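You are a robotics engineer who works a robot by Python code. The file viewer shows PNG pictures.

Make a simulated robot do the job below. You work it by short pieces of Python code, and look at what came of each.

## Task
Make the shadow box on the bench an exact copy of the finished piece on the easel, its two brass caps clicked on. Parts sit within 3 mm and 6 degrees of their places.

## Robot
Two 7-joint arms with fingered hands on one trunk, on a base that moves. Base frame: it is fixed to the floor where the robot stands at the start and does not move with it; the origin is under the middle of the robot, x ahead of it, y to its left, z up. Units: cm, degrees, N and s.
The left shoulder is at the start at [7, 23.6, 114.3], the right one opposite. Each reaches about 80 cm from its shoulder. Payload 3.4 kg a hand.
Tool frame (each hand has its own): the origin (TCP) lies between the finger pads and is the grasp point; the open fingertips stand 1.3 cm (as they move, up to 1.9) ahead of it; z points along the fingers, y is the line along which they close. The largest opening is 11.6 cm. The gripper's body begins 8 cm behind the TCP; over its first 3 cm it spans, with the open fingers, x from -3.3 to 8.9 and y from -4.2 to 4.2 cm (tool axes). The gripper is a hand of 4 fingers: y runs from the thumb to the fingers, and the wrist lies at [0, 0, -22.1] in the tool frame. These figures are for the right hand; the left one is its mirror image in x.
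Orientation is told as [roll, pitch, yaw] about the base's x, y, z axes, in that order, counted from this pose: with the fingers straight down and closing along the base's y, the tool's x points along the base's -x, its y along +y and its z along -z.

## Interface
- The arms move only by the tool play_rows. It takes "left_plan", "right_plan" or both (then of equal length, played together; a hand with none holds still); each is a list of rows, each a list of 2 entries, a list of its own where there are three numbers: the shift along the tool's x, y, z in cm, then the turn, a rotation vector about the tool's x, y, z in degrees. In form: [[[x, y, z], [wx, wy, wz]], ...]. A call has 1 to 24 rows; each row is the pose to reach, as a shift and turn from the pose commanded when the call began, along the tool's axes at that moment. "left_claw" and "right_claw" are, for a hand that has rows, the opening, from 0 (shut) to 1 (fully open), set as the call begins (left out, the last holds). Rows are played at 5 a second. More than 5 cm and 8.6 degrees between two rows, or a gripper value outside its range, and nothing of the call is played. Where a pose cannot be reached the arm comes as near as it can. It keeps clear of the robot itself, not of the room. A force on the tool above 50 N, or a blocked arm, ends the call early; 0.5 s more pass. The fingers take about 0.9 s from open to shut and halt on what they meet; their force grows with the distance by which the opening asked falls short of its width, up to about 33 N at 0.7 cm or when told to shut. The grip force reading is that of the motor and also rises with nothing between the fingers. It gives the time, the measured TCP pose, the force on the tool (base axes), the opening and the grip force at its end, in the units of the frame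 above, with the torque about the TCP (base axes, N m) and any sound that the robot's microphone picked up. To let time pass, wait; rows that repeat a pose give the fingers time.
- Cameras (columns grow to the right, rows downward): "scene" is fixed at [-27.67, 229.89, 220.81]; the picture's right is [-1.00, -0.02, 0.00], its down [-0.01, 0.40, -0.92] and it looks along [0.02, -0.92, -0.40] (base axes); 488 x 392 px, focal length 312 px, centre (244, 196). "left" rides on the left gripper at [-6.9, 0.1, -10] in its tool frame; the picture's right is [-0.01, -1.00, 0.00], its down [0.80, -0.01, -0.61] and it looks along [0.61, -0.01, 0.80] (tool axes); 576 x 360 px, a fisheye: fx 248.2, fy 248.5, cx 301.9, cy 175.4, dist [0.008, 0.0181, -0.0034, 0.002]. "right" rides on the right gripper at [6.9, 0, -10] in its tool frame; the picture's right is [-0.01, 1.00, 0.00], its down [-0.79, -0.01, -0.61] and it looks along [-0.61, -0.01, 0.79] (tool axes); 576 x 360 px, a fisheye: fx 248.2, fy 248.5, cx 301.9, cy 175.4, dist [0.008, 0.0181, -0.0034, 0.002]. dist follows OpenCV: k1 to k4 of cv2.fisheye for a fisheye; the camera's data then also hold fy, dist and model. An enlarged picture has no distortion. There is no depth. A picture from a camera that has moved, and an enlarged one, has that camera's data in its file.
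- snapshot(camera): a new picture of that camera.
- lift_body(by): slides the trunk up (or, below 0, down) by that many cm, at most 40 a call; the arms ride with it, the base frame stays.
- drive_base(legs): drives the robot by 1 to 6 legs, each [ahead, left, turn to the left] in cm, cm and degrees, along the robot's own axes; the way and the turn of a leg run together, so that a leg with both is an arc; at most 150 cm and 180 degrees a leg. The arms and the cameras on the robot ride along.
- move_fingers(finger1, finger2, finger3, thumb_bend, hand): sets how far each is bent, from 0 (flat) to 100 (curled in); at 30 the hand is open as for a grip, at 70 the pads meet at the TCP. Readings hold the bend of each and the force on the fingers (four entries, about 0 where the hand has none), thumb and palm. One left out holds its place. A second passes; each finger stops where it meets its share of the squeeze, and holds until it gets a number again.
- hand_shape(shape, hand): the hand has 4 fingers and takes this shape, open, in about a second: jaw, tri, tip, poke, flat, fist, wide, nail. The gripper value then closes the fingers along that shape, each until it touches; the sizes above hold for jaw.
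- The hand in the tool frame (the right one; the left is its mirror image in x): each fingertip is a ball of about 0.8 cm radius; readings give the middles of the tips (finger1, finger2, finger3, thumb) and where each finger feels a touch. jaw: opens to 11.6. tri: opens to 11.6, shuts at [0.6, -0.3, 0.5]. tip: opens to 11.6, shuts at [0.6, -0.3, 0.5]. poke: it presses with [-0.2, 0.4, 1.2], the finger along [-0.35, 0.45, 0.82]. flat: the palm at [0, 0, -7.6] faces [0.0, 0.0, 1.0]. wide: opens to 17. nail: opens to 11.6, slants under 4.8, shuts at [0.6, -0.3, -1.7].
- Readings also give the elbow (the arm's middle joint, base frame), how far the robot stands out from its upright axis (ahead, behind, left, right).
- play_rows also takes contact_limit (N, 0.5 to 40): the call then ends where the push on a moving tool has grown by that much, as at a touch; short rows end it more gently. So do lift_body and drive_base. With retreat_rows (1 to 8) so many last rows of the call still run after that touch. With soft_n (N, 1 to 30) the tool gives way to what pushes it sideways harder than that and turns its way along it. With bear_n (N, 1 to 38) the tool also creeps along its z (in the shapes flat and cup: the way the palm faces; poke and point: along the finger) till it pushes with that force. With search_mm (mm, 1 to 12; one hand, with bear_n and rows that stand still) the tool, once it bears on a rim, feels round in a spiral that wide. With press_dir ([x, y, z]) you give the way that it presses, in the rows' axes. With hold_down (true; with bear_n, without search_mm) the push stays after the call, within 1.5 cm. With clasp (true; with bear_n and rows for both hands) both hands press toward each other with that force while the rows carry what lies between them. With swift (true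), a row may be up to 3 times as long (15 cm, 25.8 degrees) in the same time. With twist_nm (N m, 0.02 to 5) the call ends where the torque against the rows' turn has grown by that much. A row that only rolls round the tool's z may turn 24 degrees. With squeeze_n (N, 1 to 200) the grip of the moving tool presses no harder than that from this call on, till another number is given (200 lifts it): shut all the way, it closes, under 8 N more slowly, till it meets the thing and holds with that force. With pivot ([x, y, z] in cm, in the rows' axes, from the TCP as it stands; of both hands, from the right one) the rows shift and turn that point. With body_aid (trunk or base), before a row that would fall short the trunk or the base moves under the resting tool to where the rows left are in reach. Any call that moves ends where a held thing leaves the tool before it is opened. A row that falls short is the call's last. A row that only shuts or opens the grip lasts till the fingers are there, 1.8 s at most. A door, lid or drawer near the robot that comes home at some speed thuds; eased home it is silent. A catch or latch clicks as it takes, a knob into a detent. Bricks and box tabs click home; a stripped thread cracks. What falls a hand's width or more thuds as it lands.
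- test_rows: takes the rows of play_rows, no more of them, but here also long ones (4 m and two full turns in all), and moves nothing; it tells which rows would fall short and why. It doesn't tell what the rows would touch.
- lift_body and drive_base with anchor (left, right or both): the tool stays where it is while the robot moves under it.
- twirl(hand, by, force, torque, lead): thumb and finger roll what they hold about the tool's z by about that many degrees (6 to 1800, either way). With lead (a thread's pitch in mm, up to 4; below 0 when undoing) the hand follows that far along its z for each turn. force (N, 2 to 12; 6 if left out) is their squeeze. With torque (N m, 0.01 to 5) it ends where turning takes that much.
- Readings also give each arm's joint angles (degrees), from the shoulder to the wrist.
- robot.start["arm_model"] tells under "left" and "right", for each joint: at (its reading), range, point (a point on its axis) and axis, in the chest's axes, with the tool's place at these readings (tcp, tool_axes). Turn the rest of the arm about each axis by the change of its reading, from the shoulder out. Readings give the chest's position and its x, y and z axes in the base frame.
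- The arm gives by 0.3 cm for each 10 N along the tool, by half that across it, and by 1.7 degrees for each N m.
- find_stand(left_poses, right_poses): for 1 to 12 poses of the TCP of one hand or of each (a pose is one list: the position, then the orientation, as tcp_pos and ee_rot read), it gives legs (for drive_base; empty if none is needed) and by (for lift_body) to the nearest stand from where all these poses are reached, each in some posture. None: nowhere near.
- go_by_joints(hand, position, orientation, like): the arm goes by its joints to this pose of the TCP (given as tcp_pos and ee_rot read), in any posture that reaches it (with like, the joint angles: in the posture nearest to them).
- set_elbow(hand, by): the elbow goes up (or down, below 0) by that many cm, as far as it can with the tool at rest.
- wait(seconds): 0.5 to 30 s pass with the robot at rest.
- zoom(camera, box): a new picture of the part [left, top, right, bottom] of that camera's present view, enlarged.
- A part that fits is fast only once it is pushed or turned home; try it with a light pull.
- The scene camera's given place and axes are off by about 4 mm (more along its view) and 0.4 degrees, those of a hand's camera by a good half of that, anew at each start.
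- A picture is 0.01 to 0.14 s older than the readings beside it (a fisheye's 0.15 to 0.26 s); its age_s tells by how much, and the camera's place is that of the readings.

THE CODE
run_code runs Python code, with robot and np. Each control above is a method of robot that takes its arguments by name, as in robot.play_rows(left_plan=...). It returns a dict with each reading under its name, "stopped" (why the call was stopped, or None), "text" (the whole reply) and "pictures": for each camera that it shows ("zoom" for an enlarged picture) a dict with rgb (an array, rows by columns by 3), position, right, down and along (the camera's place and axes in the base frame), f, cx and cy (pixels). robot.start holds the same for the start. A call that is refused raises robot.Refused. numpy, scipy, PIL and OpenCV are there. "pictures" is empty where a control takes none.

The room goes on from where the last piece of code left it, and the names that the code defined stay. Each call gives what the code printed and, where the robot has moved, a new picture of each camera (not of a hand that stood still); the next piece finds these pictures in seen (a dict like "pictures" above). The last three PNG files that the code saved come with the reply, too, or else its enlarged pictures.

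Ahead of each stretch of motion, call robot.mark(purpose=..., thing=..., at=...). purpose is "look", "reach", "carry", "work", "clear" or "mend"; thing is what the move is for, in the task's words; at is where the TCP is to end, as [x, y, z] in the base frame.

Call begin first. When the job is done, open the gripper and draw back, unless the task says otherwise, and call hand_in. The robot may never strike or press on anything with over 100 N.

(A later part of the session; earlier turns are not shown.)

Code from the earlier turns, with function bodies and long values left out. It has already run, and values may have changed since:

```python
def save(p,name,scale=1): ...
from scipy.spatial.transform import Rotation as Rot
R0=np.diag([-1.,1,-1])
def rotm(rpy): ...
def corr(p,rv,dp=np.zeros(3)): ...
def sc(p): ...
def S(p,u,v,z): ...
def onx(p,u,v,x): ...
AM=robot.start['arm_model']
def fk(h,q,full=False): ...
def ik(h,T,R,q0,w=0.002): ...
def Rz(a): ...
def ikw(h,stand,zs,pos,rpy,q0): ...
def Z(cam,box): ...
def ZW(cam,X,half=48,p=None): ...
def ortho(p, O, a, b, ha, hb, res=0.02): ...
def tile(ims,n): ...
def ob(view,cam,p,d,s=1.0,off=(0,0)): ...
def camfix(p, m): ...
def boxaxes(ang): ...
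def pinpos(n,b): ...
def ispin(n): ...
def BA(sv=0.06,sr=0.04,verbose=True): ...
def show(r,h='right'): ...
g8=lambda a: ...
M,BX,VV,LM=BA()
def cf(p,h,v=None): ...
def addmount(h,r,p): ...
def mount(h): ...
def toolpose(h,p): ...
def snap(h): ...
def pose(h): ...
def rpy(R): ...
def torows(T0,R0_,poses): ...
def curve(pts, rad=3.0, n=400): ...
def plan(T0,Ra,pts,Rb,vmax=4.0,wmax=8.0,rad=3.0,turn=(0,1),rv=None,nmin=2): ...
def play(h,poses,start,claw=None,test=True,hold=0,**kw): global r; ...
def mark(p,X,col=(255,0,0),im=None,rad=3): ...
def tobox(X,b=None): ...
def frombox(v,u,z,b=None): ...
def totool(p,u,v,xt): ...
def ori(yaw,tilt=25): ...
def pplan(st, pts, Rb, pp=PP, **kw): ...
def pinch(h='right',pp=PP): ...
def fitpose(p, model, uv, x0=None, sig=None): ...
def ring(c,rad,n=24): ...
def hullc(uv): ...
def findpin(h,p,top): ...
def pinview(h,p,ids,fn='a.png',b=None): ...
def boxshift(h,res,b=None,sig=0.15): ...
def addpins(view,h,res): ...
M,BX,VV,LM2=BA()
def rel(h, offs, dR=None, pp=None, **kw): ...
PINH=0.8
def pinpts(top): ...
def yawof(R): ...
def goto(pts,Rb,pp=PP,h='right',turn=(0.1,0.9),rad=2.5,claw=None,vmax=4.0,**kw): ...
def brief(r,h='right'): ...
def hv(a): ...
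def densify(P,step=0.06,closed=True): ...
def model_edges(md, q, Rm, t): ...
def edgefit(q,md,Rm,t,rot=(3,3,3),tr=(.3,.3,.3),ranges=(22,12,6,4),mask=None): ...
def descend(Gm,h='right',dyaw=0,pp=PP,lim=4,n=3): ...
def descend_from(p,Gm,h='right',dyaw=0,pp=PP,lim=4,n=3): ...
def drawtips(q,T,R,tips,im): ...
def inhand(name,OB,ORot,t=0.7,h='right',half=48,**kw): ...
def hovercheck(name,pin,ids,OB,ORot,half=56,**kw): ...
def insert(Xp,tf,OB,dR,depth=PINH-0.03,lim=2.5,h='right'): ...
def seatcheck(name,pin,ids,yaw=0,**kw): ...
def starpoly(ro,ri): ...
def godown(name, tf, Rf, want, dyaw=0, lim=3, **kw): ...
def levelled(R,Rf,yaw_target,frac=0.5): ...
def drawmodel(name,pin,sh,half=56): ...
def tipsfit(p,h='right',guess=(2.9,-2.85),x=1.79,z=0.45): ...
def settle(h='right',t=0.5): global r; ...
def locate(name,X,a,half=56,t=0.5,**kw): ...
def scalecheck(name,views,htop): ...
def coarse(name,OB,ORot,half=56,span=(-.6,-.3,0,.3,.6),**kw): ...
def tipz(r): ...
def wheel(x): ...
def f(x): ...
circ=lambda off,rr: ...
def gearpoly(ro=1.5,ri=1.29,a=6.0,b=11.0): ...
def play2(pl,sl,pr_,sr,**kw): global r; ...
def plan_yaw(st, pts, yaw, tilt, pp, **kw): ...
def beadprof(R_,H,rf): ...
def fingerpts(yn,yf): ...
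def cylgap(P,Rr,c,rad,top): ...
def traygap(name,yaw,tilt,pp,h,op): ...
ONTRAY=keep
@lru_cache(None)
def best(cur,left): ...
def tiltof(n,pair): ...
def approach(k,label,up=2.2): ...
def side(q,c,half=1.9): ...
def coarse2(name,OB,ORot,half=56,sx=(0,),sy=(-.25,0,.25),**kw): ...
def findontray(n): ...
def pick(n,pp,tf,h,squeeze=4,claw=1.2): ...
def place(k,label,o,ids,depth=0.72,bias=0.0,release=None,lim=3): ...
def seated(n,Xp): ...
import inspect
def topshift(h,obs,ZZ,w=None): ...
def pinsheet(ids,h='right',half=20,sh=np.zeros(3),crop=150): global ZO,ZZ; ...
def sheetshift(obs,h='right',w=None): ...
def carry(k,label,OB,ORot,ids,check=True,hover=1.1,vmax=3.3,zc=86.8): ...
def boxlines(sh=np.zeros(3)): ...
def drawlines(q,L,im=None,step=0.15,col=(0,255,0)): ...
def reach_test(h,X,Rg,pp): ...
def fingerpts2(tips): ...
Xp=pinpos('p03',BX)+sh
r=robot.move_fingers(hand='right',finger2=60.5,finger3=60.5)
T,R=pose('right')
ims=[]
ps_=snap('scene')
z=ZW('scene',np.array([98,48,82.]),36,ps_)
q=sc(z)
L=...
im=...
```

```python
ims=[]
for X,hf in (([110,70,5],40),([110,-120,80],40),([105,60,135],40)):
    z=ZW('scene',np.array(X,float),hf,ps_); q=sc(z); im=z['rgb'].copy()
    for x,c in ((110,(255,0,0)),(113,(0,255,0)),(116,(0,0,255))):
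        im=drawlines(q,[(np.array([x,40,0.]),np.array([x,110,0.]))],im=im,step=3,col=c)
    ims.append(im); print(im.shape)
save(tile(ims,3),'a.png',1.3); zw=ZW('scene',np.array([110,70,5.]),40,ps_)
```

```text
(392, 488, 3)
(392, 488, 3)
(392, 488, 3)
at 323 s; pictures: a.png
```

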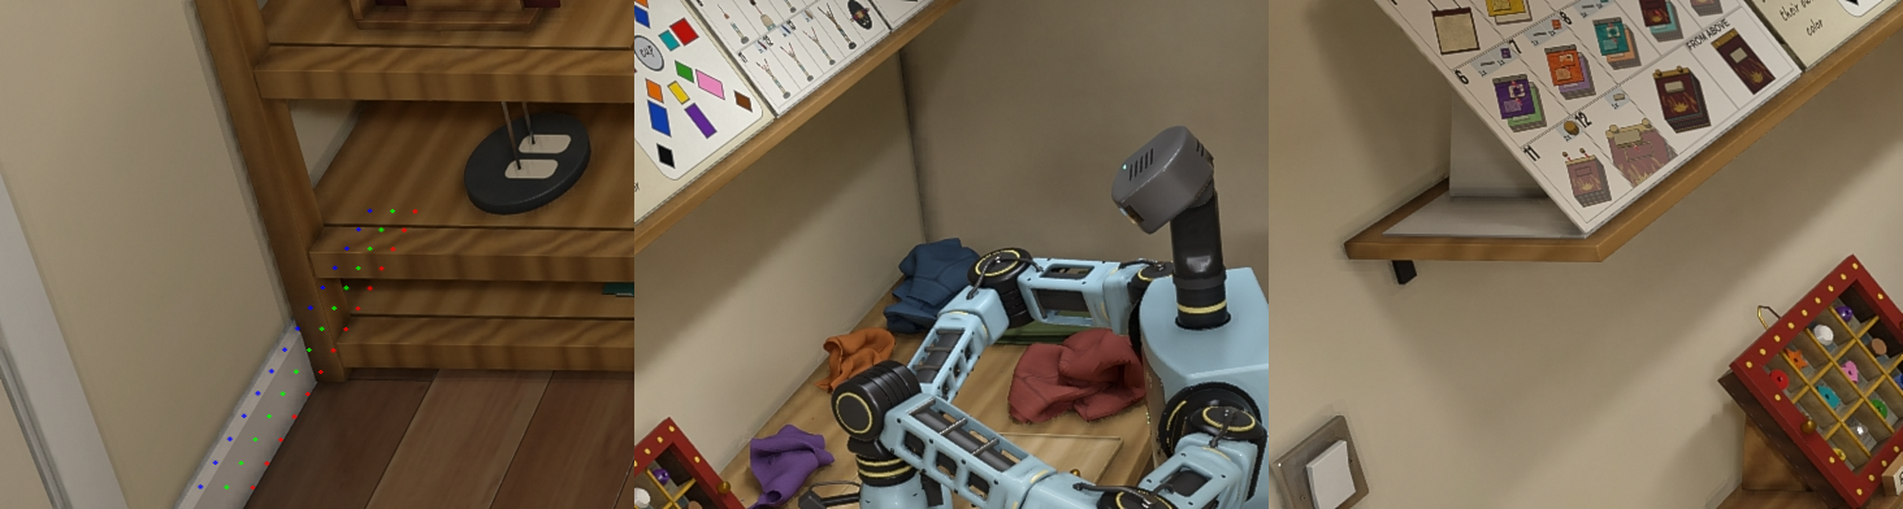

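```python
def lean(yaw,th):
    # fingers down, the wrist leaning toward base -x by th
    return Rot.from_euler('y',-th,degrees=True).as_matrix()@rotm([0,0,yaw])
print(lean(90,20)[:,2])
def ikR(h,stand,zs,pos,R,q0):
    Rb=Rz(stand[2]); return ik(h,Rb.T@(np.array(pos,float)-np.array([stand[0],stand[1],zs])),Rb.T@R,q0)
def elbow(h,stand,zs,q): return Rz(stand[2])@fk(h,q,True)[2][3]+np.array([stand[0],stand[1],zs])
qL=np.array(r['left_joint angles']); rngL=np.array(AM['left']['range'])
def tour(stand,zs,sg,verbose=False):
    yp=90*sg; yl=67.2 if sg>0 else -112.8; ys=157.2 if sg>0 else -22.8
    ys2=-22.8 if sg>0 else -202.8
    T=[('L1',[99,45,83],lean(yp,0)),('pl1',frombox(3,0,83.3),rotm([0,0,yl])),('L2',[105.05,45,83],lean(yp,0)),('pl2',frombox(-3,0,83.3),rotm([0,0,yl])),('S3',[108.1,45,83],lean(yp,20)),('ps',frombox(-3,-6,83.3),rotm([0,0,ys])),('ps',frombox(-3,6,83.3),rotm([0,0,ys])),('Fr',[72.9,45,82.2],lean(yp,0)),('pf',frombox(-10.35,0,84.7),rotm([0,0,yl]))]
    q=qL.copy(); q[6]=0; out=[]
    for n,X,R in T:
        q,e=ikR('left',stand,zs,X,R,q); mg=np.minimum(q-rngL[:,0],rngL[:,1]-q); out.append((n,e,mg.min()))
        if verbose: print(n,np.round(q),round(e,2),elbow('left',stand,zs,q).round())
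    return out
for hd in (-60,-75,-90):
    x=49.3-(11.4*(abs(np.cos(np.radians(hd)))+abs(np.sin(np.radians(hd))))+11)
    for y in (35,42,49):
      for zs in (104,):
        for sg in (1,-1):
            o_=tour((x,y,hd),zs,sg); print(hd,round(x,1),y,zs,sg,[(n,round(e,1),round(m)) for n,e,m in o_ if e>0.05 or m<8])
```

```text
[ 0.34  0.   -0.94]
-60 22.7 35 104 1 [('L2', np.float64(0.4), 10), ('ps', np.float64(0.5), 1), ('ps', np.float64(0.8), 1), ('Fr', np.float64(0.0), 3)]
-60 22.7 35 104 -1 [('L2', np.float64(0.8), 1), ('Fr', np.float64(0.0), 4)]
-60 22.7 42 104 1 [('L2', np.float64(0.4), 10), ('ps', np.float64(0.0), 1), ('ps', np.float64(0.0), 1), ('Fr', np.float64(0.0), 7)]
-60 22.7 42 104 -1 [('L2', np.float64(0.4), 1), ('Fr', np.float64(0.0), 7)]
-60 22.7 49 104 1 [('L2', np.float64(0.9), 9), ('ps', np.float64(0.0), 1), ('ps', np.float64(0.0), 1)]
-60 22.7 49 104 -1 [('L2', np.float64(0.9), 7)]
-75 24.3 35 104 1 [('ps', np.float64(4.2), 1), ('ps', np.float64(1.1), 1), ('Fr', np.float64(7.6), 1), ('pf', np.float64(0.9), 1)]
-75 24.3 35 104 -1 [('L2', np.float64(0.6), 1), ('ps', np.float64(0.0), 4), ('Fr', np.float64(7.6), 1), ('pf', np.float64(0.9), 1)]
-75 24.3 42 104 1 [('ps', np.float64(2.5), 1), ('ps', np.float64(0.0), 1), ('Fr', np.float64(3.8), 1)]
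-75 24.3 42 104 -1 [('L2', np.float64(0.0), 7), ('Fr', np.float64(3.8), 1)]
-75 24.3 49 104 1 [('ps', np.float64(0.5), 1), ('ps', np.float64(1.9), 1), ('Fr', np.float64(0.0), 2)]
-75 24.3 49 104 -1 [('Fr', np.float64(0.0), 2)]
-90 26.9 35 104 1 [('L1', np.float64(0.0), 3), ('pl2', np.float64(1.4), 1), ('S3', np.float64(0.0), 6), ('ps', np.float64(0.8), 1), ('ps', np.float64(2.9), 1), ('Fr', np.float64(0.0), 1), ('pf', np.float64(12.9), 1)]
-90 26.9 35 104 -1 [('L1', np.float64(0.0), 3), ('L2', np.float64(1.6), 1), ('pl2', np.float64(1.4), 1), ('S3', np.float64(0.0), 3), ('ps', np.float64(0.0), 4), ('ps', np.float64(2.9), 1), ('Fr', np.float64(0.0), 1), ('pf', np.float64(12.9), 1)]
-90 26.9 42 104 1 [('L1', np.float64(0.0), 7), ('ps', np.float64(0.5), 1), ('ps', np.float64(0.0), 1), ('Fr', np.float64(0.1), 1), ('pf', np.float64(0.9), 1)]
-90 26.9 42 104 -1 [('L1', np.float64(0.0), 6), ('L2', np.float64(0.0), 4), ('ps', np.float64(0.0), 2), ('Fr', np.float64(8.8), 1), ('pf', np.float64(0.9), 1)]
-90 26.9 49 104 1 [('ps', np.float64(4.0), 1), ('ps', np.float64(0.0), 1), ('Fr', np.float64(7.8), 1)]
-90 26.9 49 104 -1 [('Fr', np.float64(7.8), 1)]
at 323 s; pictures: none, as the robot has not moved
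```

```python
def tour(stand,zs,verbose=False,l2=0):
    yp=-90; yl=-112.8; ys=-22.8
    T=[('L1',[99,48,83.0],lean(yp,0)),('mid',[80,40,89.5],lean(-100,0)),('pl1',frombox(3,3,83.6),rotm([0,0,yl])),('mid',[80,40,89.5],lean(-100,0)),('L2',[105.05,48,83],lean(yp,l2)),('L2u',[105.05,48,87],lean(yp,l2)),('mid',[80,40,89.5],lean(-100,0)),('pl2',frombox(-3,3,83.6),rotm([0,0,yl])),('mid',[80,40,89.5],lean(-100,0)),('S3',[108.1,42,83],lean(yp,15)),('mid',[80,35,89.5],lean(-60,0)),('ps-',frombox(3,-6,83.6),rotm([0,0,ys])),('ps+',frombox(3,6,83.6),rotm([0,0,ys])),('Fr',[72.9,45,82.2],lean(yp,0)),('Fru',[72.9,45,88],lean(yp,0)),('pf',frombox(-10.35,0,84.7),rotm([0,0,yl]))]
    q=qL.copy(); q[6]=0; out=[]
    for n,X,R in T:
        q,e=ikR('left',stand,zs,X,R,q)
        mg=np.minimum(q-rngL[:,0],rngL[:,1]-q); out.append((n,e,mg.min(),int(mg.argmin())+1))
        if verbose: print(n,np.round(q),round(e,2),elbow('left',stand,zs,q).round())
    return out
for hd in (-62,-70,-78):
    x=49.3-(11.4*(abs(np.cos(np.radians(hd)))+abs(np.sin(np.radians(hd))))+11)
    for y in (40,45,50):
      for zs in (107,114.2):
            o_=tour((x,y,hd),zs); print(hd,round(x,1),y,zs,[(n,float(round(e,1)),int(round(m)),j) for n,e,m,j in o_ if e>0.05 or m<8])
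```

```text
-62 22.9 40 107 [('L2', 0.4, 1, 7), ('L2u', 0.4, 1, 7), ('Fr', 0.0, 6, 4), ('Fru', 0.0, 6, 4)]
-62 22.9 40 114.2 [('L2', 0.8, 1, 7), ('L2u', 0.5, 1, 7), ('Fru', 0.0, 6, 4)]
-62 22.9 45 107 [('L2', 0.1, 1, 7), ('L2u', 0.2, 1, 7), ('Fr', 0.0, 7, 4), ('Fru', 0.0, 7, 4)]
-62 22.9 45 114.2 [('L2', 0.6, 1, 7), ('L2u', 0.3, 1, 7), ('Fru', 0.0, 7, 4)]
-62 22.9 50 107 [('L2', 0.4, 5, 7), ('L2u', 0.4, 4, 7)]
-62 22.9 50 114.2 [('L2', 0.9, 5, 7), ('L2u', 0.5, 4, 7)]
-70 23.7 40 107 [('L2', 0.1, 1, 7), ('L2u', 0.1, 1, 7), ('Fr', 1.8, 1, 2), ('Fru', 1.7, 1, 2)]
-70 23.7 40 114.2 [('L2', 0.7, 1, 3), ('L2u', 0.2, 1, 7), ('Fr', 0.0, 4, 2), ('Fru', 1.4, 1, 2)]
-70 23.7 45 107 [('L2', 0.0, 7, 7), ('L2u', 0.0, 7, 7), ('Fr', 0.0, 3, 4), ('Fru', 0.0, 3, 4)]
-70 23.7 45 114.2 [('L2', 0.0, 2, 7), ('L2u', 0.0, 6, 7), ('Fr', 0.0, 7, 4), ('Fru', 0.0, 4, 4)]
-70 23.7 50 107 [('Fr', 0.0, 5, 4), ('Fru', 0.0, 5, 4)]
-70 23.7 50 114.2 [('L2', 0.0, 7, 7), ('Fru', 0.0, 5, 4)]
-78 24.8 40 107 [('mid', 0.3, 1, 2), ('mid', 0.3, 1, 6), ('L2', 0.2, 1, 7), ('L2u', 0.2, 1, 7), ('mid', 0.3, 1, 2), ('mid', 0.3, 1, 6), ('mid', 0.0, 7, 6), ('Fr', 5.5, 1, 2), ('Fru', 6.4, 1, 6), ('pf', 0.0, 5, 4)]
-78 24.8 40 114.2 [('mid', 0.8, 1, 2), ('mid', 0.8, 1, 2), ('L2', 0.6, 1, 7), ('L2u', 0.3, 1, 7), ('mid', 0.8, 1, 2), ('mid', 0.8, 1, 2), ('mid', 0.0, 7, 2), ('Fr', 0.0, 1, 2), ('Fru', 4.3, 1, 2), ('pf', 0.0, 1, 2)]
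-78 24.8 45 107 [('mid', 0.0, 8, 2), ('mid', 0.0, 8, 2), ('L2', 0.0, 7, 7), ('L2u', 0.0, 7, 7), ('mid', 0.0, 8, 2), ('mid', 0.0, 8, 2), ('Fr', 3.2, 1, 2), ('Fru', 3.3, 1, 2)]
-78 24.8 45 114.2 [('mid', 0.0, 7, 2), ('mid', 0.0, 7, 2), ('L2', 0.0, 3, 7), ('L2u', 0.0, 6, 7), ('mid', 0.0, 7, 2), ('mid', 0.0, 7, 2), ('Fr', 0.0, 1, 2), ('Fru', 2.7, 1, 2)]
-78 24.8 50 107 [('Fr', 0.3, 1, 2), ('Fru', 0.2, 1, 2)]
-78 24.8 50 114.2 [('Fr', 0.0, 5, 4), ('Fru', 0.0, 1, 2)]
at 323 s; pictures: none, as the robot has not moved
```

```python
for st_,zs in (((23.5,50,-69),107),((23.5,50,-69),114.2),((23.3,48,-66),114.2)):
    print(st_,zs); tour(st_,zs,True,l2=4)
print(robot.find_stand(left_poses=[[99,48,83,0,0,-90],[105.05,48,83,0,0,-90],list(map(float,frombox(3,3,83.6)))+[0,0,-112.8],list(map(float,frombox(3,-6,83.6)))+[0,0,-22.8],[72.9,45,82.2,0,0,-90]])['text'])
```

```text
(23.5, 50, -69) 107
L1 [  94.  100.  -96.   67.  -90.   87. -143.] 0.0 [ 73.  64. 107.]
mid [  97.  111.  -87.  118.  -88.  100. -113.] 0.0 [ 70.  68. 106.]
pl1 [  88.   53.  -90.   84.  -91.   89. -102.] 0.0 [ 73.  42. 106.]
mid [  93.  111.  -84.  118.  -87.   99. -114.] 0.0 [ 70.  68. 107.]
L2 [  86.   88.  -90.   44.  -89.   83. -155.] 0.0 [ 75.  58. 107.]
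L2u [  91.   88.  -86.   44.  -96.   90. -155.] 0.0 [ 75.  58. 107.]
mid [  93.  111.  -83.  118.  -87.   99. -114.] 0.0 [ 70.  68. 107.]
pl2 [ 86.  55. -88.  98. -92.  90. -91.] 0.0 [ 74.  43. 106.]
mid [  92.  111.  -83.  118.  -86.   98. -114.] 0.0 [ 70.  69. 107.]
S3 [  84.   82.  -89.   46.  -96.   73. -146.] 0.0 [ 75.  56. 106.]
mid [ 88. 101. -80. 113. -86.  97. -69.] 0.0 [ 73.  64. 108.]
ps- [ 86.  32. -85.  61. -94.  91. -15.] 0.0 [ 68.  34. 106.]
ps+ [ 84.  59. -85.  90. -93.  90. -13.] 0.0 [ 74.  45. 106.]
Fr [  82.  128.  -91.  138.  -92.   82. -100.] 0.0 [ 65.  74. 109.]
Fru [  86.  128.  -80.  138.  -83.   92. -101.] 0.0 [ 64.  74. 109.]
pf [ 86.  49. -86. 106. -92.  92. -77.] 0.0 [ 73.  40. 106.]
(23.5, 50, -69) 114.2
L1 [  88.   97. -107.   64.  -82.   73. -145.] 0.0 [ 73.  63. 113.]
mid [  90.  112.  -95.  119.  -92.   86. -114.] 0.0 [ 70.  69. 114.]
pl1 [  83.   51.  -95.   82.  -93.   79. -103.] 0.0 [ 73.  41. 112.]
mid [  85.  112.  -91.  119.  -91.   84. -114.] 0.0 [ 70.  69. 115.]
L2 [  72.   83.  -94.   38.  -75.   71. -158.] 0.01 [ 75.  57. 112.]
L2u [  78.   86.  -90.   42.  -83.   78. -155.] 0.0 [ 75.  58. 113.]
mid [  79.  112.  -86.  119.  -90.   82. -114.] 0.0 [ 70.  69. 116.]
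pl2 [ 78.  54. -89.  96. -98.  82. -91.] 0.0 [ 74.  43. 110.]
mid [  81.  112.  -88.  119.  -90.   83. -114.] 0.0 [ 70.  69. 115.]
S3 [  71.   78.  -90.   40.  -86.   62. -147.] 0.01 [ 75.  54. 112.]
mid [ 75. 102. -82. 114. -90.  83. -69.] 0.0 [ 73.  64. 115.]
ps- [ 79.  31. -86.  57. -97.  84. -17.] 0.0 [ 67.  33. 110.]
ps+ [ 76.  57. -86.  88. -97.  82. -13.] 0.0 [ 74.  44. 110.]
Fr [  66.  121.  -96.  135. -100.   63.  -96.] 0.0 [ 67.  71. 119.]
Fru [  70.  127.  -86.  138.  -91.   73. -100.] 0.0 [ 65.  73. 119.]
pf [  78.   48.  -88.  104. -100.   85.  -77.] 0.0 [ 72.  40. 110.]
(23.3, 48, -66) 114.2
L1 [  86.   94. -105.   63.  -81.   73. -146.] 0.0 [ 73.  62. 113.]
mid [  89.  110.  -94.  119.  -92.   85. -115.] 0.0 [ 69.  68. 114.]
pl1 [  82.   50.  -94.   83.  -94.   80. -103.] 0.0 [ 73.  41. 111.]
mid [  84.  110.  -90.  119.  -91.   84. -115.] 0.0 [ 69.  68. 115.]
L2 [  72.   80.  -92.   36.  -77.   72. -159.] 0.01 [ 75.  56. 112.]
L2u [  78.   83.  -89.   40.  -84.   78. -157.] 0.0 [ 75.  57. 113.]
mid [  78.  110.  -86.  119.  -90.   82. -115.] 0.0 [ 69.  68. 116.]
pl2 [ 78.  53. -89.  97. -99.  82. -91.] 0.0 [ 73.  43. 110.]
mid [  81.  110.  -88.  119.  -90.   83. -115.] 0.0 [ 69.  68. 115.]
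S3 [  72.   75.  -89.   38.  -88.   63. -149.] 0.01 [ 75.  53. 111.]
mid [ 75. 100. -82. 114. -90.  84. -70.] 0.0 [ 72.  64. 115.]
ps- [ 78.  30. -86.  60. -98.  84. -16.] 0.0 [ 68.  33. 109.]
ps+ [ 76.  56. -86.  89. -98.  82. -13.] 0.0 [ 74.  44. 110.]
Fr [  66.  120.  -96.  134. -100.   63.  -98.] 0.0 [ 66.  71. 118.]
Fru [  70.  126.  -86.  138.  -91.   73. -102.] 0.0 [ 64.  73. 119.]
pf [  78.   47.  -89.  106. -100.   85.  -77.] 0.0 [ 72.  40. 110.]
legs: None
by: None
at 323 s; pictures: scene
```

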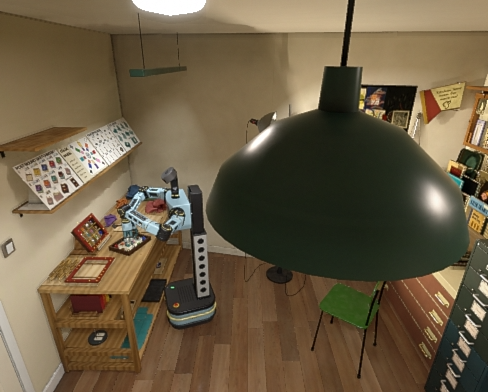

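```python
CUR=(22.97,1.63,20.1)
def asif(stand,X,R,dz=0,cur=None):
    cur=CUR if cur is None else cur
    D=Rz(cur[2]-stand[2]); return D@(np.array(X,float)-[stand[0],stand[1],dz])+[cur[0],cur[1],0],D@R
def testtour(stand,dz=0,l2=0):
    yp=-90; yl=-112.8; ys=-22.8
    T=[('mid',[85,40,95],lean(-85,0)),('L1',[99,48,83.0],lean(yp,0)),('mid',[80,40,89.5],lean(-100,0)),('pl1',frombox(3,3,83.6),rotm([0,0,yl])),('mid',[80,40,89.5],lean(-100,0)),('L2u',[105.05,48,87],lean(yp,l2)),('L2',[105.05,48,83],lean(yp,l2)),('mid',[80,40,89.5],lean(-100,0)),('pl2',frombox(-3,3,83.6),rotm([0,0,yl])),('mid',[80,40,89.5],lean(-100,0)),('S2',[102.1,42,83],lean(yp,0)),('S3',[108.1,42,83],lean(yp,12)),('mid',[80,35,89.5],lean(-60,0)),('ps-',frombox(3,-6,83.6),rotm([0,0,ys])),('ps+',frombox(3,6,83.6),rotm([0,0,ys])),('Fr',[72.9,45,82.2],lean(yp,0)),('Fru',[72.9,45,88],lean(yp,0)),('pf',frombox(-10.35,0,84.7),rotm([0,0,yl]))]
    st=pose('left'); out=[]
    for part in (T[:7],[T[0]]+T[7:13],[T[0],T[3]]+T[13:]):
        rows=torows(*st,[asif(stand,X,R,dz) for n,X,R in part])
        try: t=robot.test_rows(left_plan=rows)['text']
        except Exception as e: t=str(e)
        print([n for n,_,_ in part],'->',t.split('left fingertips')[0][:600])
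for st_,dz in (((23.5,50,-69),0),((23.5,50,-69),-7)):
    print(st_,dz); testtour(st_,dz)
```

```text
(23.5, 50, -69) 0
['mid', 'L1', 'mid', 'pl1', 'mid', 'L2u', 'L2'] -> every row is in reach

['mid', 'mid', 'pl2', 'mid', 'S2', 'S3', 'mid'] -> every row is in reach

['mid', 'pl1', 'ps-', 'ps+', 'Fr', 'Fru', 'pf'] -> every row is in reach

(23.5, 50, -69) -7
['mid', 'L1', 'mid', 'pl1', 'mid', 'L2u', 'L2'] -> every row is in reach

['mid', 'mid', 'pl2', 'mid', 'S2', 'S3', 'mid'] -> every row is in reach

['mid', 'pl1', 'ps-', 'ps+', 'Fr', 'Fru', 'pf'] -> every row is in reach
at 323 s; pictures: scene
```

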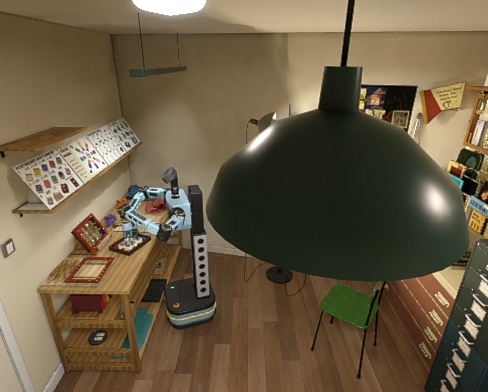

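```python
STAND=(22.7,50,-69)
Rpk=ori(-22.8,25); print('tool z',Rpk[:,2])
camW=frombox(-36,0,108); Tpk=camW-Rpk@[6.9,0,-10]; print(Tpk)
Tb,Rb_=asif(STAND,Tpk,Rpk); print(Tb,rpy(Rb_),yawof(Rb_))
T,R=pose('right')
def yawtiltpath(T,R,pts,y0,y1,t0,t1,turn=(0.1,1.0),rad=4,vmax=4.0,wmax=8.4,Rof=None):
    P,d=curve([T]+list(pts),rad); L=d[-1]; Rof=Rof or (lambda w:ori(y0+(y1-y0)*w,t0+(t1-t0)*w)); E=Rot.from_matrix(R@Rof(0).T).as_rotvec()
    for n in range(3,200):
        t=np.arange(n+1)/n; e=min(0.3,2.5/n); s=np.where(t<e,t*t/(2*e),np.where(t>1-e,1-e-(1-t)**2/(2*e),t-e/2))/(1-e)
        X=np.stack([np.interp(s*L,d,P[:,k]) for k in range(3)],1); w=np.clip((s-turn[0])/(turn[1]-turn[0]),0,1)
        Rs=[Rot.from_rotvec(E*(1-a)).as_matrix()@Rof(a) for a in w]
        if np.linalg.norm(np.diff(X,axis=0),axis=1).max()<=vmax and max(Rot.from_matrix(a.T@b).magnitude() for a,b in zip(Rs,Rs[1:]))<=np.radians(wmax): break
    return [(X[i],Rs[i]) for i in range(1,n+1)]
ps=yawtiltpath(T,R,[T+[0,0,10],Tb],291.3,yawof(Rb_)%360,0,25,turn=(0.13,1.0)); print(len(ps),[np.round(p_[0]) for p_ in ps[:10]])
q=np.array(r['right_joint angles'])
for X,Rr_ in ps[::4]+[ps[-1]]:
    q,e=ikR('right',CUR,114.2,X,Rr_,q); print(np.round(X),np.round(q),round(e,2),elbow('right',CUR,114.2,q).round())
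print(robot.test_rows(right_plan=torows(T,R,ps[::2]+[ps[-1]]))['text'])
```

```text
tool z [ 0.39 -0.16 -0.91]
[ 43.16  19.7  101.85]
[ 53.59  21.61 101.85] [  0.  -25.   66.3] 66.3
34 [array([68.,  1., 83.]), array([68.,  1., 84.]), array([68.,  1., 85.]), array([68.,  1., 86.]), array([68.,  1., 87.]), array([68.,  1., 88.]), array([68.,  1., 89.]), array([68.,  1., 91.]), array([68.,  1., 92.]), array([67.,  2., 93.])]
[68.  1. 83.] [  84.   48. -100.  112.  -99.   79. -116.] 0.0 [ 63. -28. 112.]
[68.  1. 87.] [  88.   49.  -97.  114.  -94.   83. -116.] 0.0 [ 63. -29. 113.]
[68.  1. 92.] [ 93.  46. -94. 112. -88.  91. -85.] 0.0 [ 63. -27. 115.]
[66.  4. 94.] [ 96.  38. -93. 107. -81.  94. -49.] 0.0 [ 64. -24. 117.]
[63.  8. 96.] [ 98.  33. -93. 103. -73.  93. -15.] 0.0 [ 64. -21. 117.]
[61. 11. 97.] [ 99.  31. -93. 104. -68.  86.  19.] 0.0 [ 64. -21. 118.]
[58. 15. 99.] [102.  31. -93. 110. -69.  75.  57.] 0.0 [ 64. -21. 120.]
[ 56.  18. 100.] [108.  28. -94. 117. -78.  66. 102.] 0.0 [ 64. -19. 122.]
[ 54.  21. 102.] [115.  18. -95. 119. -88.  66. 146.] 0.0 [ 62. -15. 125.]
[ 54.  22. 102.] [115.  17. -95. 119. -89.  67. 149.] 0.0 [ 62. -15. 126.]
right hand would fall short: row 15, 16, 17, 18 (row 15: joint 7 at its end (1 is at the shoulder); short by 0.6 cm and 76.0 degrees; another posture of the arm reaches the last pose; with body_aid the robot looks for a place from which the rows are in reach)
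right fingertips at the last pose, as now bent (base frame): [[51.8, 20.7, 100.8], [52.4, 24.3, 102.3], [56.4, 22.5, 102.3], [54.5, 19.6, 100.7]]
at 323 s; pictures: scene
```

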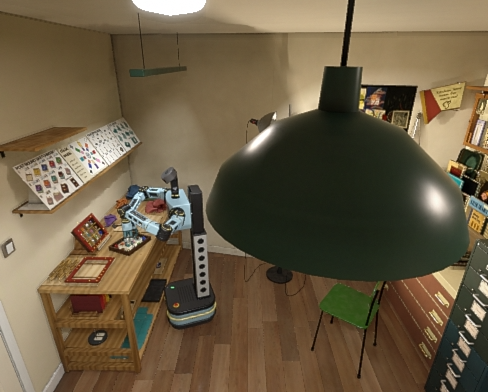

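```python
robot.mark(purpose='clear',thing='purple bead',at=[float(x) for x in Tb])
play('right',ps[:14],(T,R)); brief(r)
if not r['stopped']:
    play('right',ps[14:],ps[13],claw=1.0,squeeze_n=10); show(r)
th=np.radians(STAND[2]-CUR[2]); V=np.array([[np.sin(th),-(1-np.cos(th))],[1-np.cos(th),np.sin(th)]])/th
leg=np.linalg.solve(V,(Rz(-CUR[2])@[STAND[0]-CUR[0],STAND[1]-CUR[1],0])[:2]); print(leg,np.degrees(th))
```

```text
t 326.5 ok  F [0.5, 0.0, 0.2] w 1.28 tips [1.84, 1.24, 0.29] [1.95, -1.63, 0.4] bend [68.0, 60.0, 60.0, 63.0] ff [0.0, 0.0, 0.0, 0.0, 0.0] q7 -40.0
t 331.0 stopped None tcp [53.64, 21.67, 101.88] [0.0, -25.0, 66.1] F [-0.4, -0.3, 0.4] Tq [-0.03, -0.02, 0.0] w 11.58 grip 0.1
  tips [[1.81, 6.62, 0.6], [-1.96, 6.58, 0.5], [-1.95, -6.62, 0.45], [1.93, -6.62, 0.48]] bend [30.0, 30.0, 30.0, 29.0] ff [0.0, 0.0, 0.1, 0.0, 0.1, 0.0] q [115.4, 17.8, -94.2, 120.1, -88.8, 67.4, 149.5]
  >> right joints allow a turn about the tool's z of: [20.0, -320.0]
[-22.46  48.68] -89.1
at 331 s; pictures: scene, right
```

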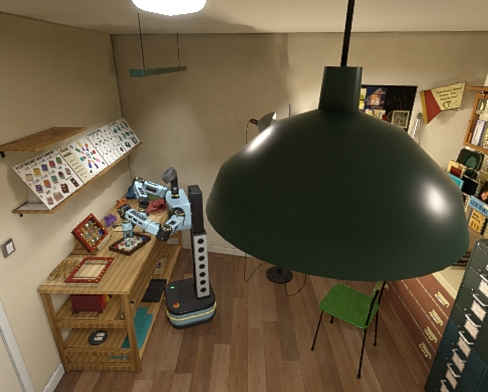

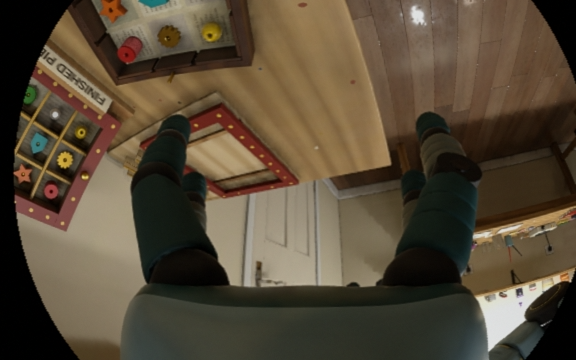

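```python
p=snap('right'); PK0=p
Zfr=Z('right',[100,85,220,205]); Zfr2=Z('right',[190,85,310,205]); Zea=Z('right',[5,85,125,235])
save(tile([Zfr['rgb'],Zfr2['rgb'],Zea['rgb']],3),'a.png')
```

```text
at 331 s; pictures: a.png
```

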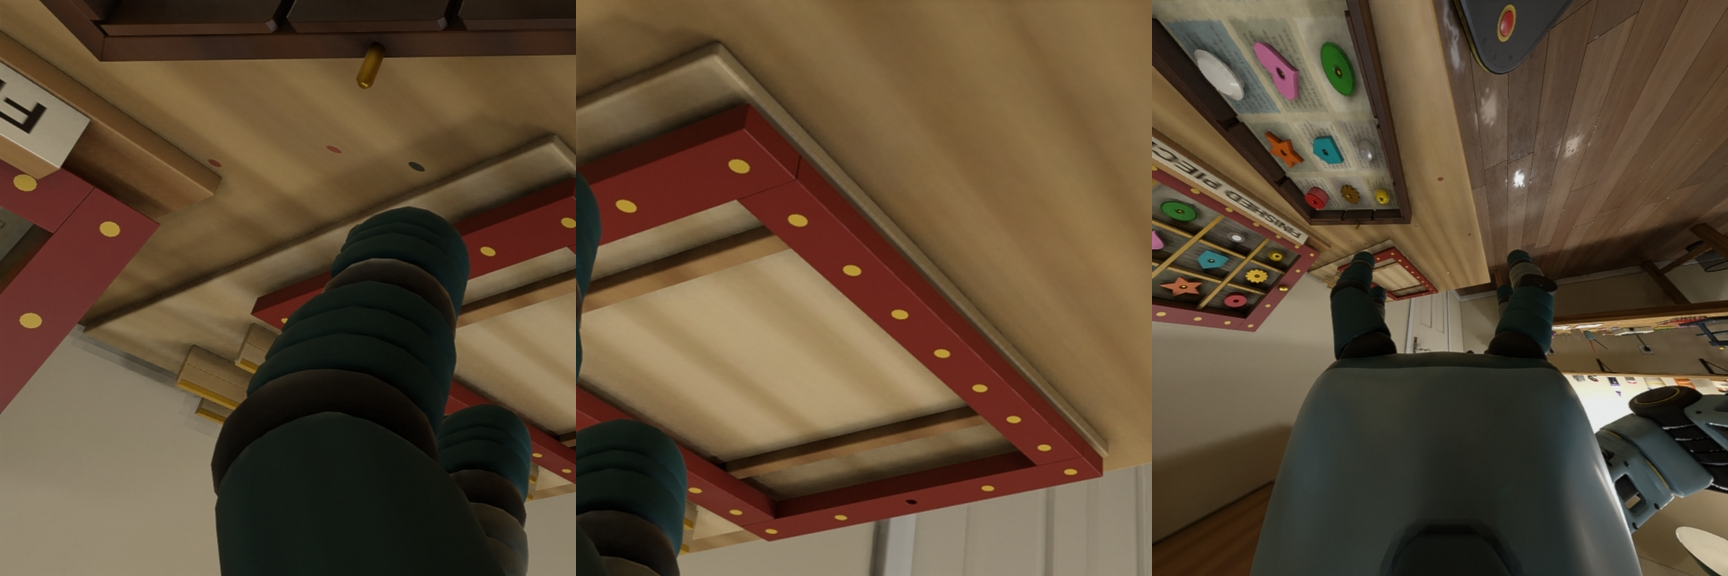

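```python
robot.mark(purpose='reach',thing='divider strips in the rack',at=[67.6,21.9,108.0])
r=robot.drive_base(legs=[[float(leg[0]),float(leg[1]),-89.1]]); print(r['text'])
```

```text
t: 334.9
left_tcp_pos: [66.81, 23.52, 108.09]
left_ee_rot: [0.0, 0.0, -67.0]
left_wrist_force: [0.5, -0.2, 0.4]
left_torque: [-0.03, -0.04, 0.0]
left_width: 11.61
left_finger_force: 0.1
left_shape: jaw
left_bend: [30.0, 30.0, 30.0, 30.0]
left_finger forces: [0.0, 0.0, 0.1, 0.0, 0.1, 0.1]
left_fingertips: [[-1.9, 6.66, 0.46], [1.86, 6.62, 0.46], [1.95, -6.59, 0.56], [-1.93, -6.65, 0.53]]
left_joint angles: [106.1, 67.3, -79.6, 105.9, -76.4, 112.3, -48.1]
left_elbow: [72.9, 50.95, 118.27]
right_tcp_pos: [42.49, 20.4, 101.98]
right_ee_rot: [0.0, -25.0, -20.8]
right_wrist_force: [0.0, 0.2, 0.5]
right_torque: [0.0, -0.03, -0.01]
right_width: 11.58
right_finger_force: 0.0
right_shape: jaw
right_bend: [30.0, 30.0, 30.0, 29.0]
right_finger forces: [0.0, 0.1, 0.0, 0.0, 0.1, 0.1]
right_fingertips: [[1.81, 6.62, 0.6], [-1.96, 6.58, 0.5], [-1.95, -6.62, 0.45], [1.93, -6.62, 0.48]]
right_joint angles: [115.3, 18.0, -94.2, 120.2, -88.9, 67.3, 149.4]
right_elbow: [6.77, 10.14, 125.35]
trunk travel left (down, up): [-64.8, 29.2]
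robot x, y, heading: [21.41, 50.2, -66.8]
stands out: [51.8, 26.3, 54.7, 34.9]
chest position: [21.62, 50.12, 114.13]
chest axes: [[0.3906, -0.9205, -0.0018], [0.9205, 0.3906, -0.002], [0.0025, -0.0009, 1.0]]
cut short: leg 1
at 335 s; pictures: scene, right, left
```

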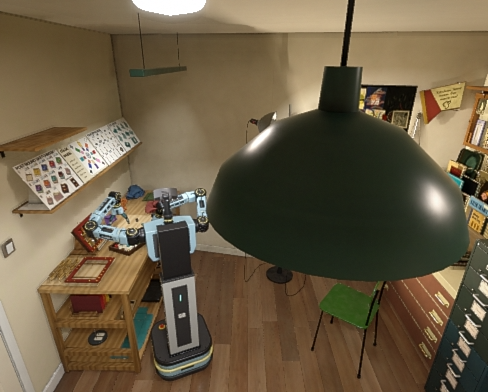

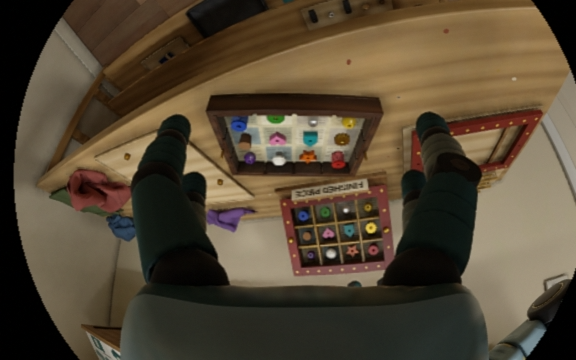

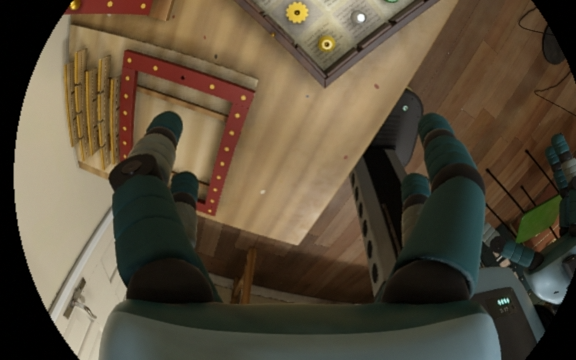

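```python
print(r['stopped'],[k for k in r.keys()]); print({k:r[k] for k in r if k not in('pictures','text') and not k.startswith(('left','right'))})
ps_=snap('scene'); z=ZW('scene',np.array([40,48,15.]),45,ps_); pl_=snap('left'); z2=Z('left',[350,60,470,180])
save(tile([z['rgb'],z2['rgb']],2),'a.png',1.5)
```

```text
None ['stopped', 'text', 't', 'left_tcp_pos', 'left_ee_rot', 'left_wrist_force', 'left_torque', 'left_width', 'left_finger_force', 'left_shape', 'left_bend', 'left_finger forces', 'left_fingertips', 'left_joint angles', 'left_elbow', 'right_tcp_pos', 'right_ee_rot', 'right_wrist_force', 'right_torque', 'right_width', 'right_finger_force', 'right_shape', 'right_bend', 'right_finger forces', 'right_fingertips', 'right_joint angles', 'right_elbow', 'trunk travel left (down, up)', 'robot x, y, heading', 'stands out', 'chest position', 'chest axes', 'cut short', 'pictures']
{'stopped': None, 't': 334.9, 'trunk travel left (down, up)': [-64.8, 29.2], 'robot x, y, heading': [21.41, 50.2, -66.8], 'stands out': [51.8, 26.3, 54.7, 34.9], 'chest position': [21.62, 50.12, 114.13], 'chest axes': [[0.3906, -0.9205, -0.0018], [0.9205, 0.3906, -0.002], [0.0025, -0.0009, 1.0]], 'cut short': 'leg 1'}
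at 335 s; pictures: a.png
```

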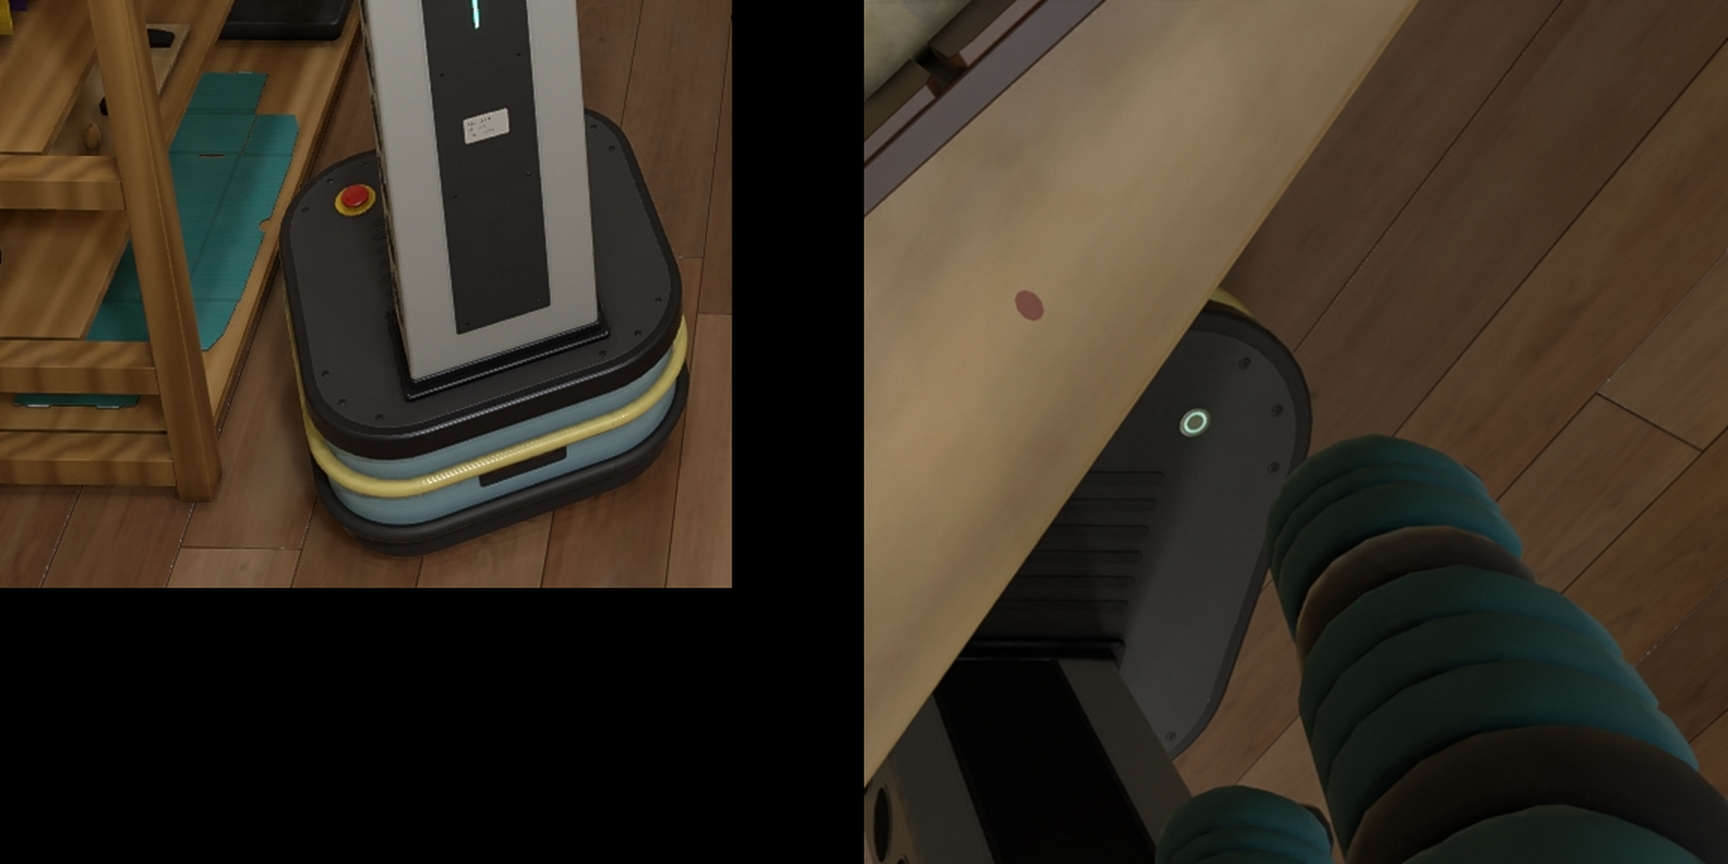

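```python
CUR=(21.41,50.2,-66.8)
pl_=settle('left',0); pr_=snap('right'); PL1=pl_; PR1=pr_
ZL={'a':Z('left',[58,35,128,105]),'b':Z('left',[58,100,128,170]),'c':Z('left',[110,40,190,120]),'d':Z('left',[190,55,270,135]),'e':Z('left',[270,0,370,100]),'f':Z('left',[170,150,250,230])}
save(tile([ZL['a']['rgb'],ZL['b']['rgb']],2),'a.png',1.5)
save(tile([ZL[k]['rgb'] for k in 'cdef'],2),'b.png')
ZR={'l':Z('right',[200,85,300,185]),'r':Z('right',[290,85,390,185]),'e':Z('right',[280,175,395,290])}
save(tile([ZR[k]['rgb'][::-1,::-1] for k in 'rle'],3),'c.png')
```

```text
at 335 s; pictures: a.png, b.png, c.png
```

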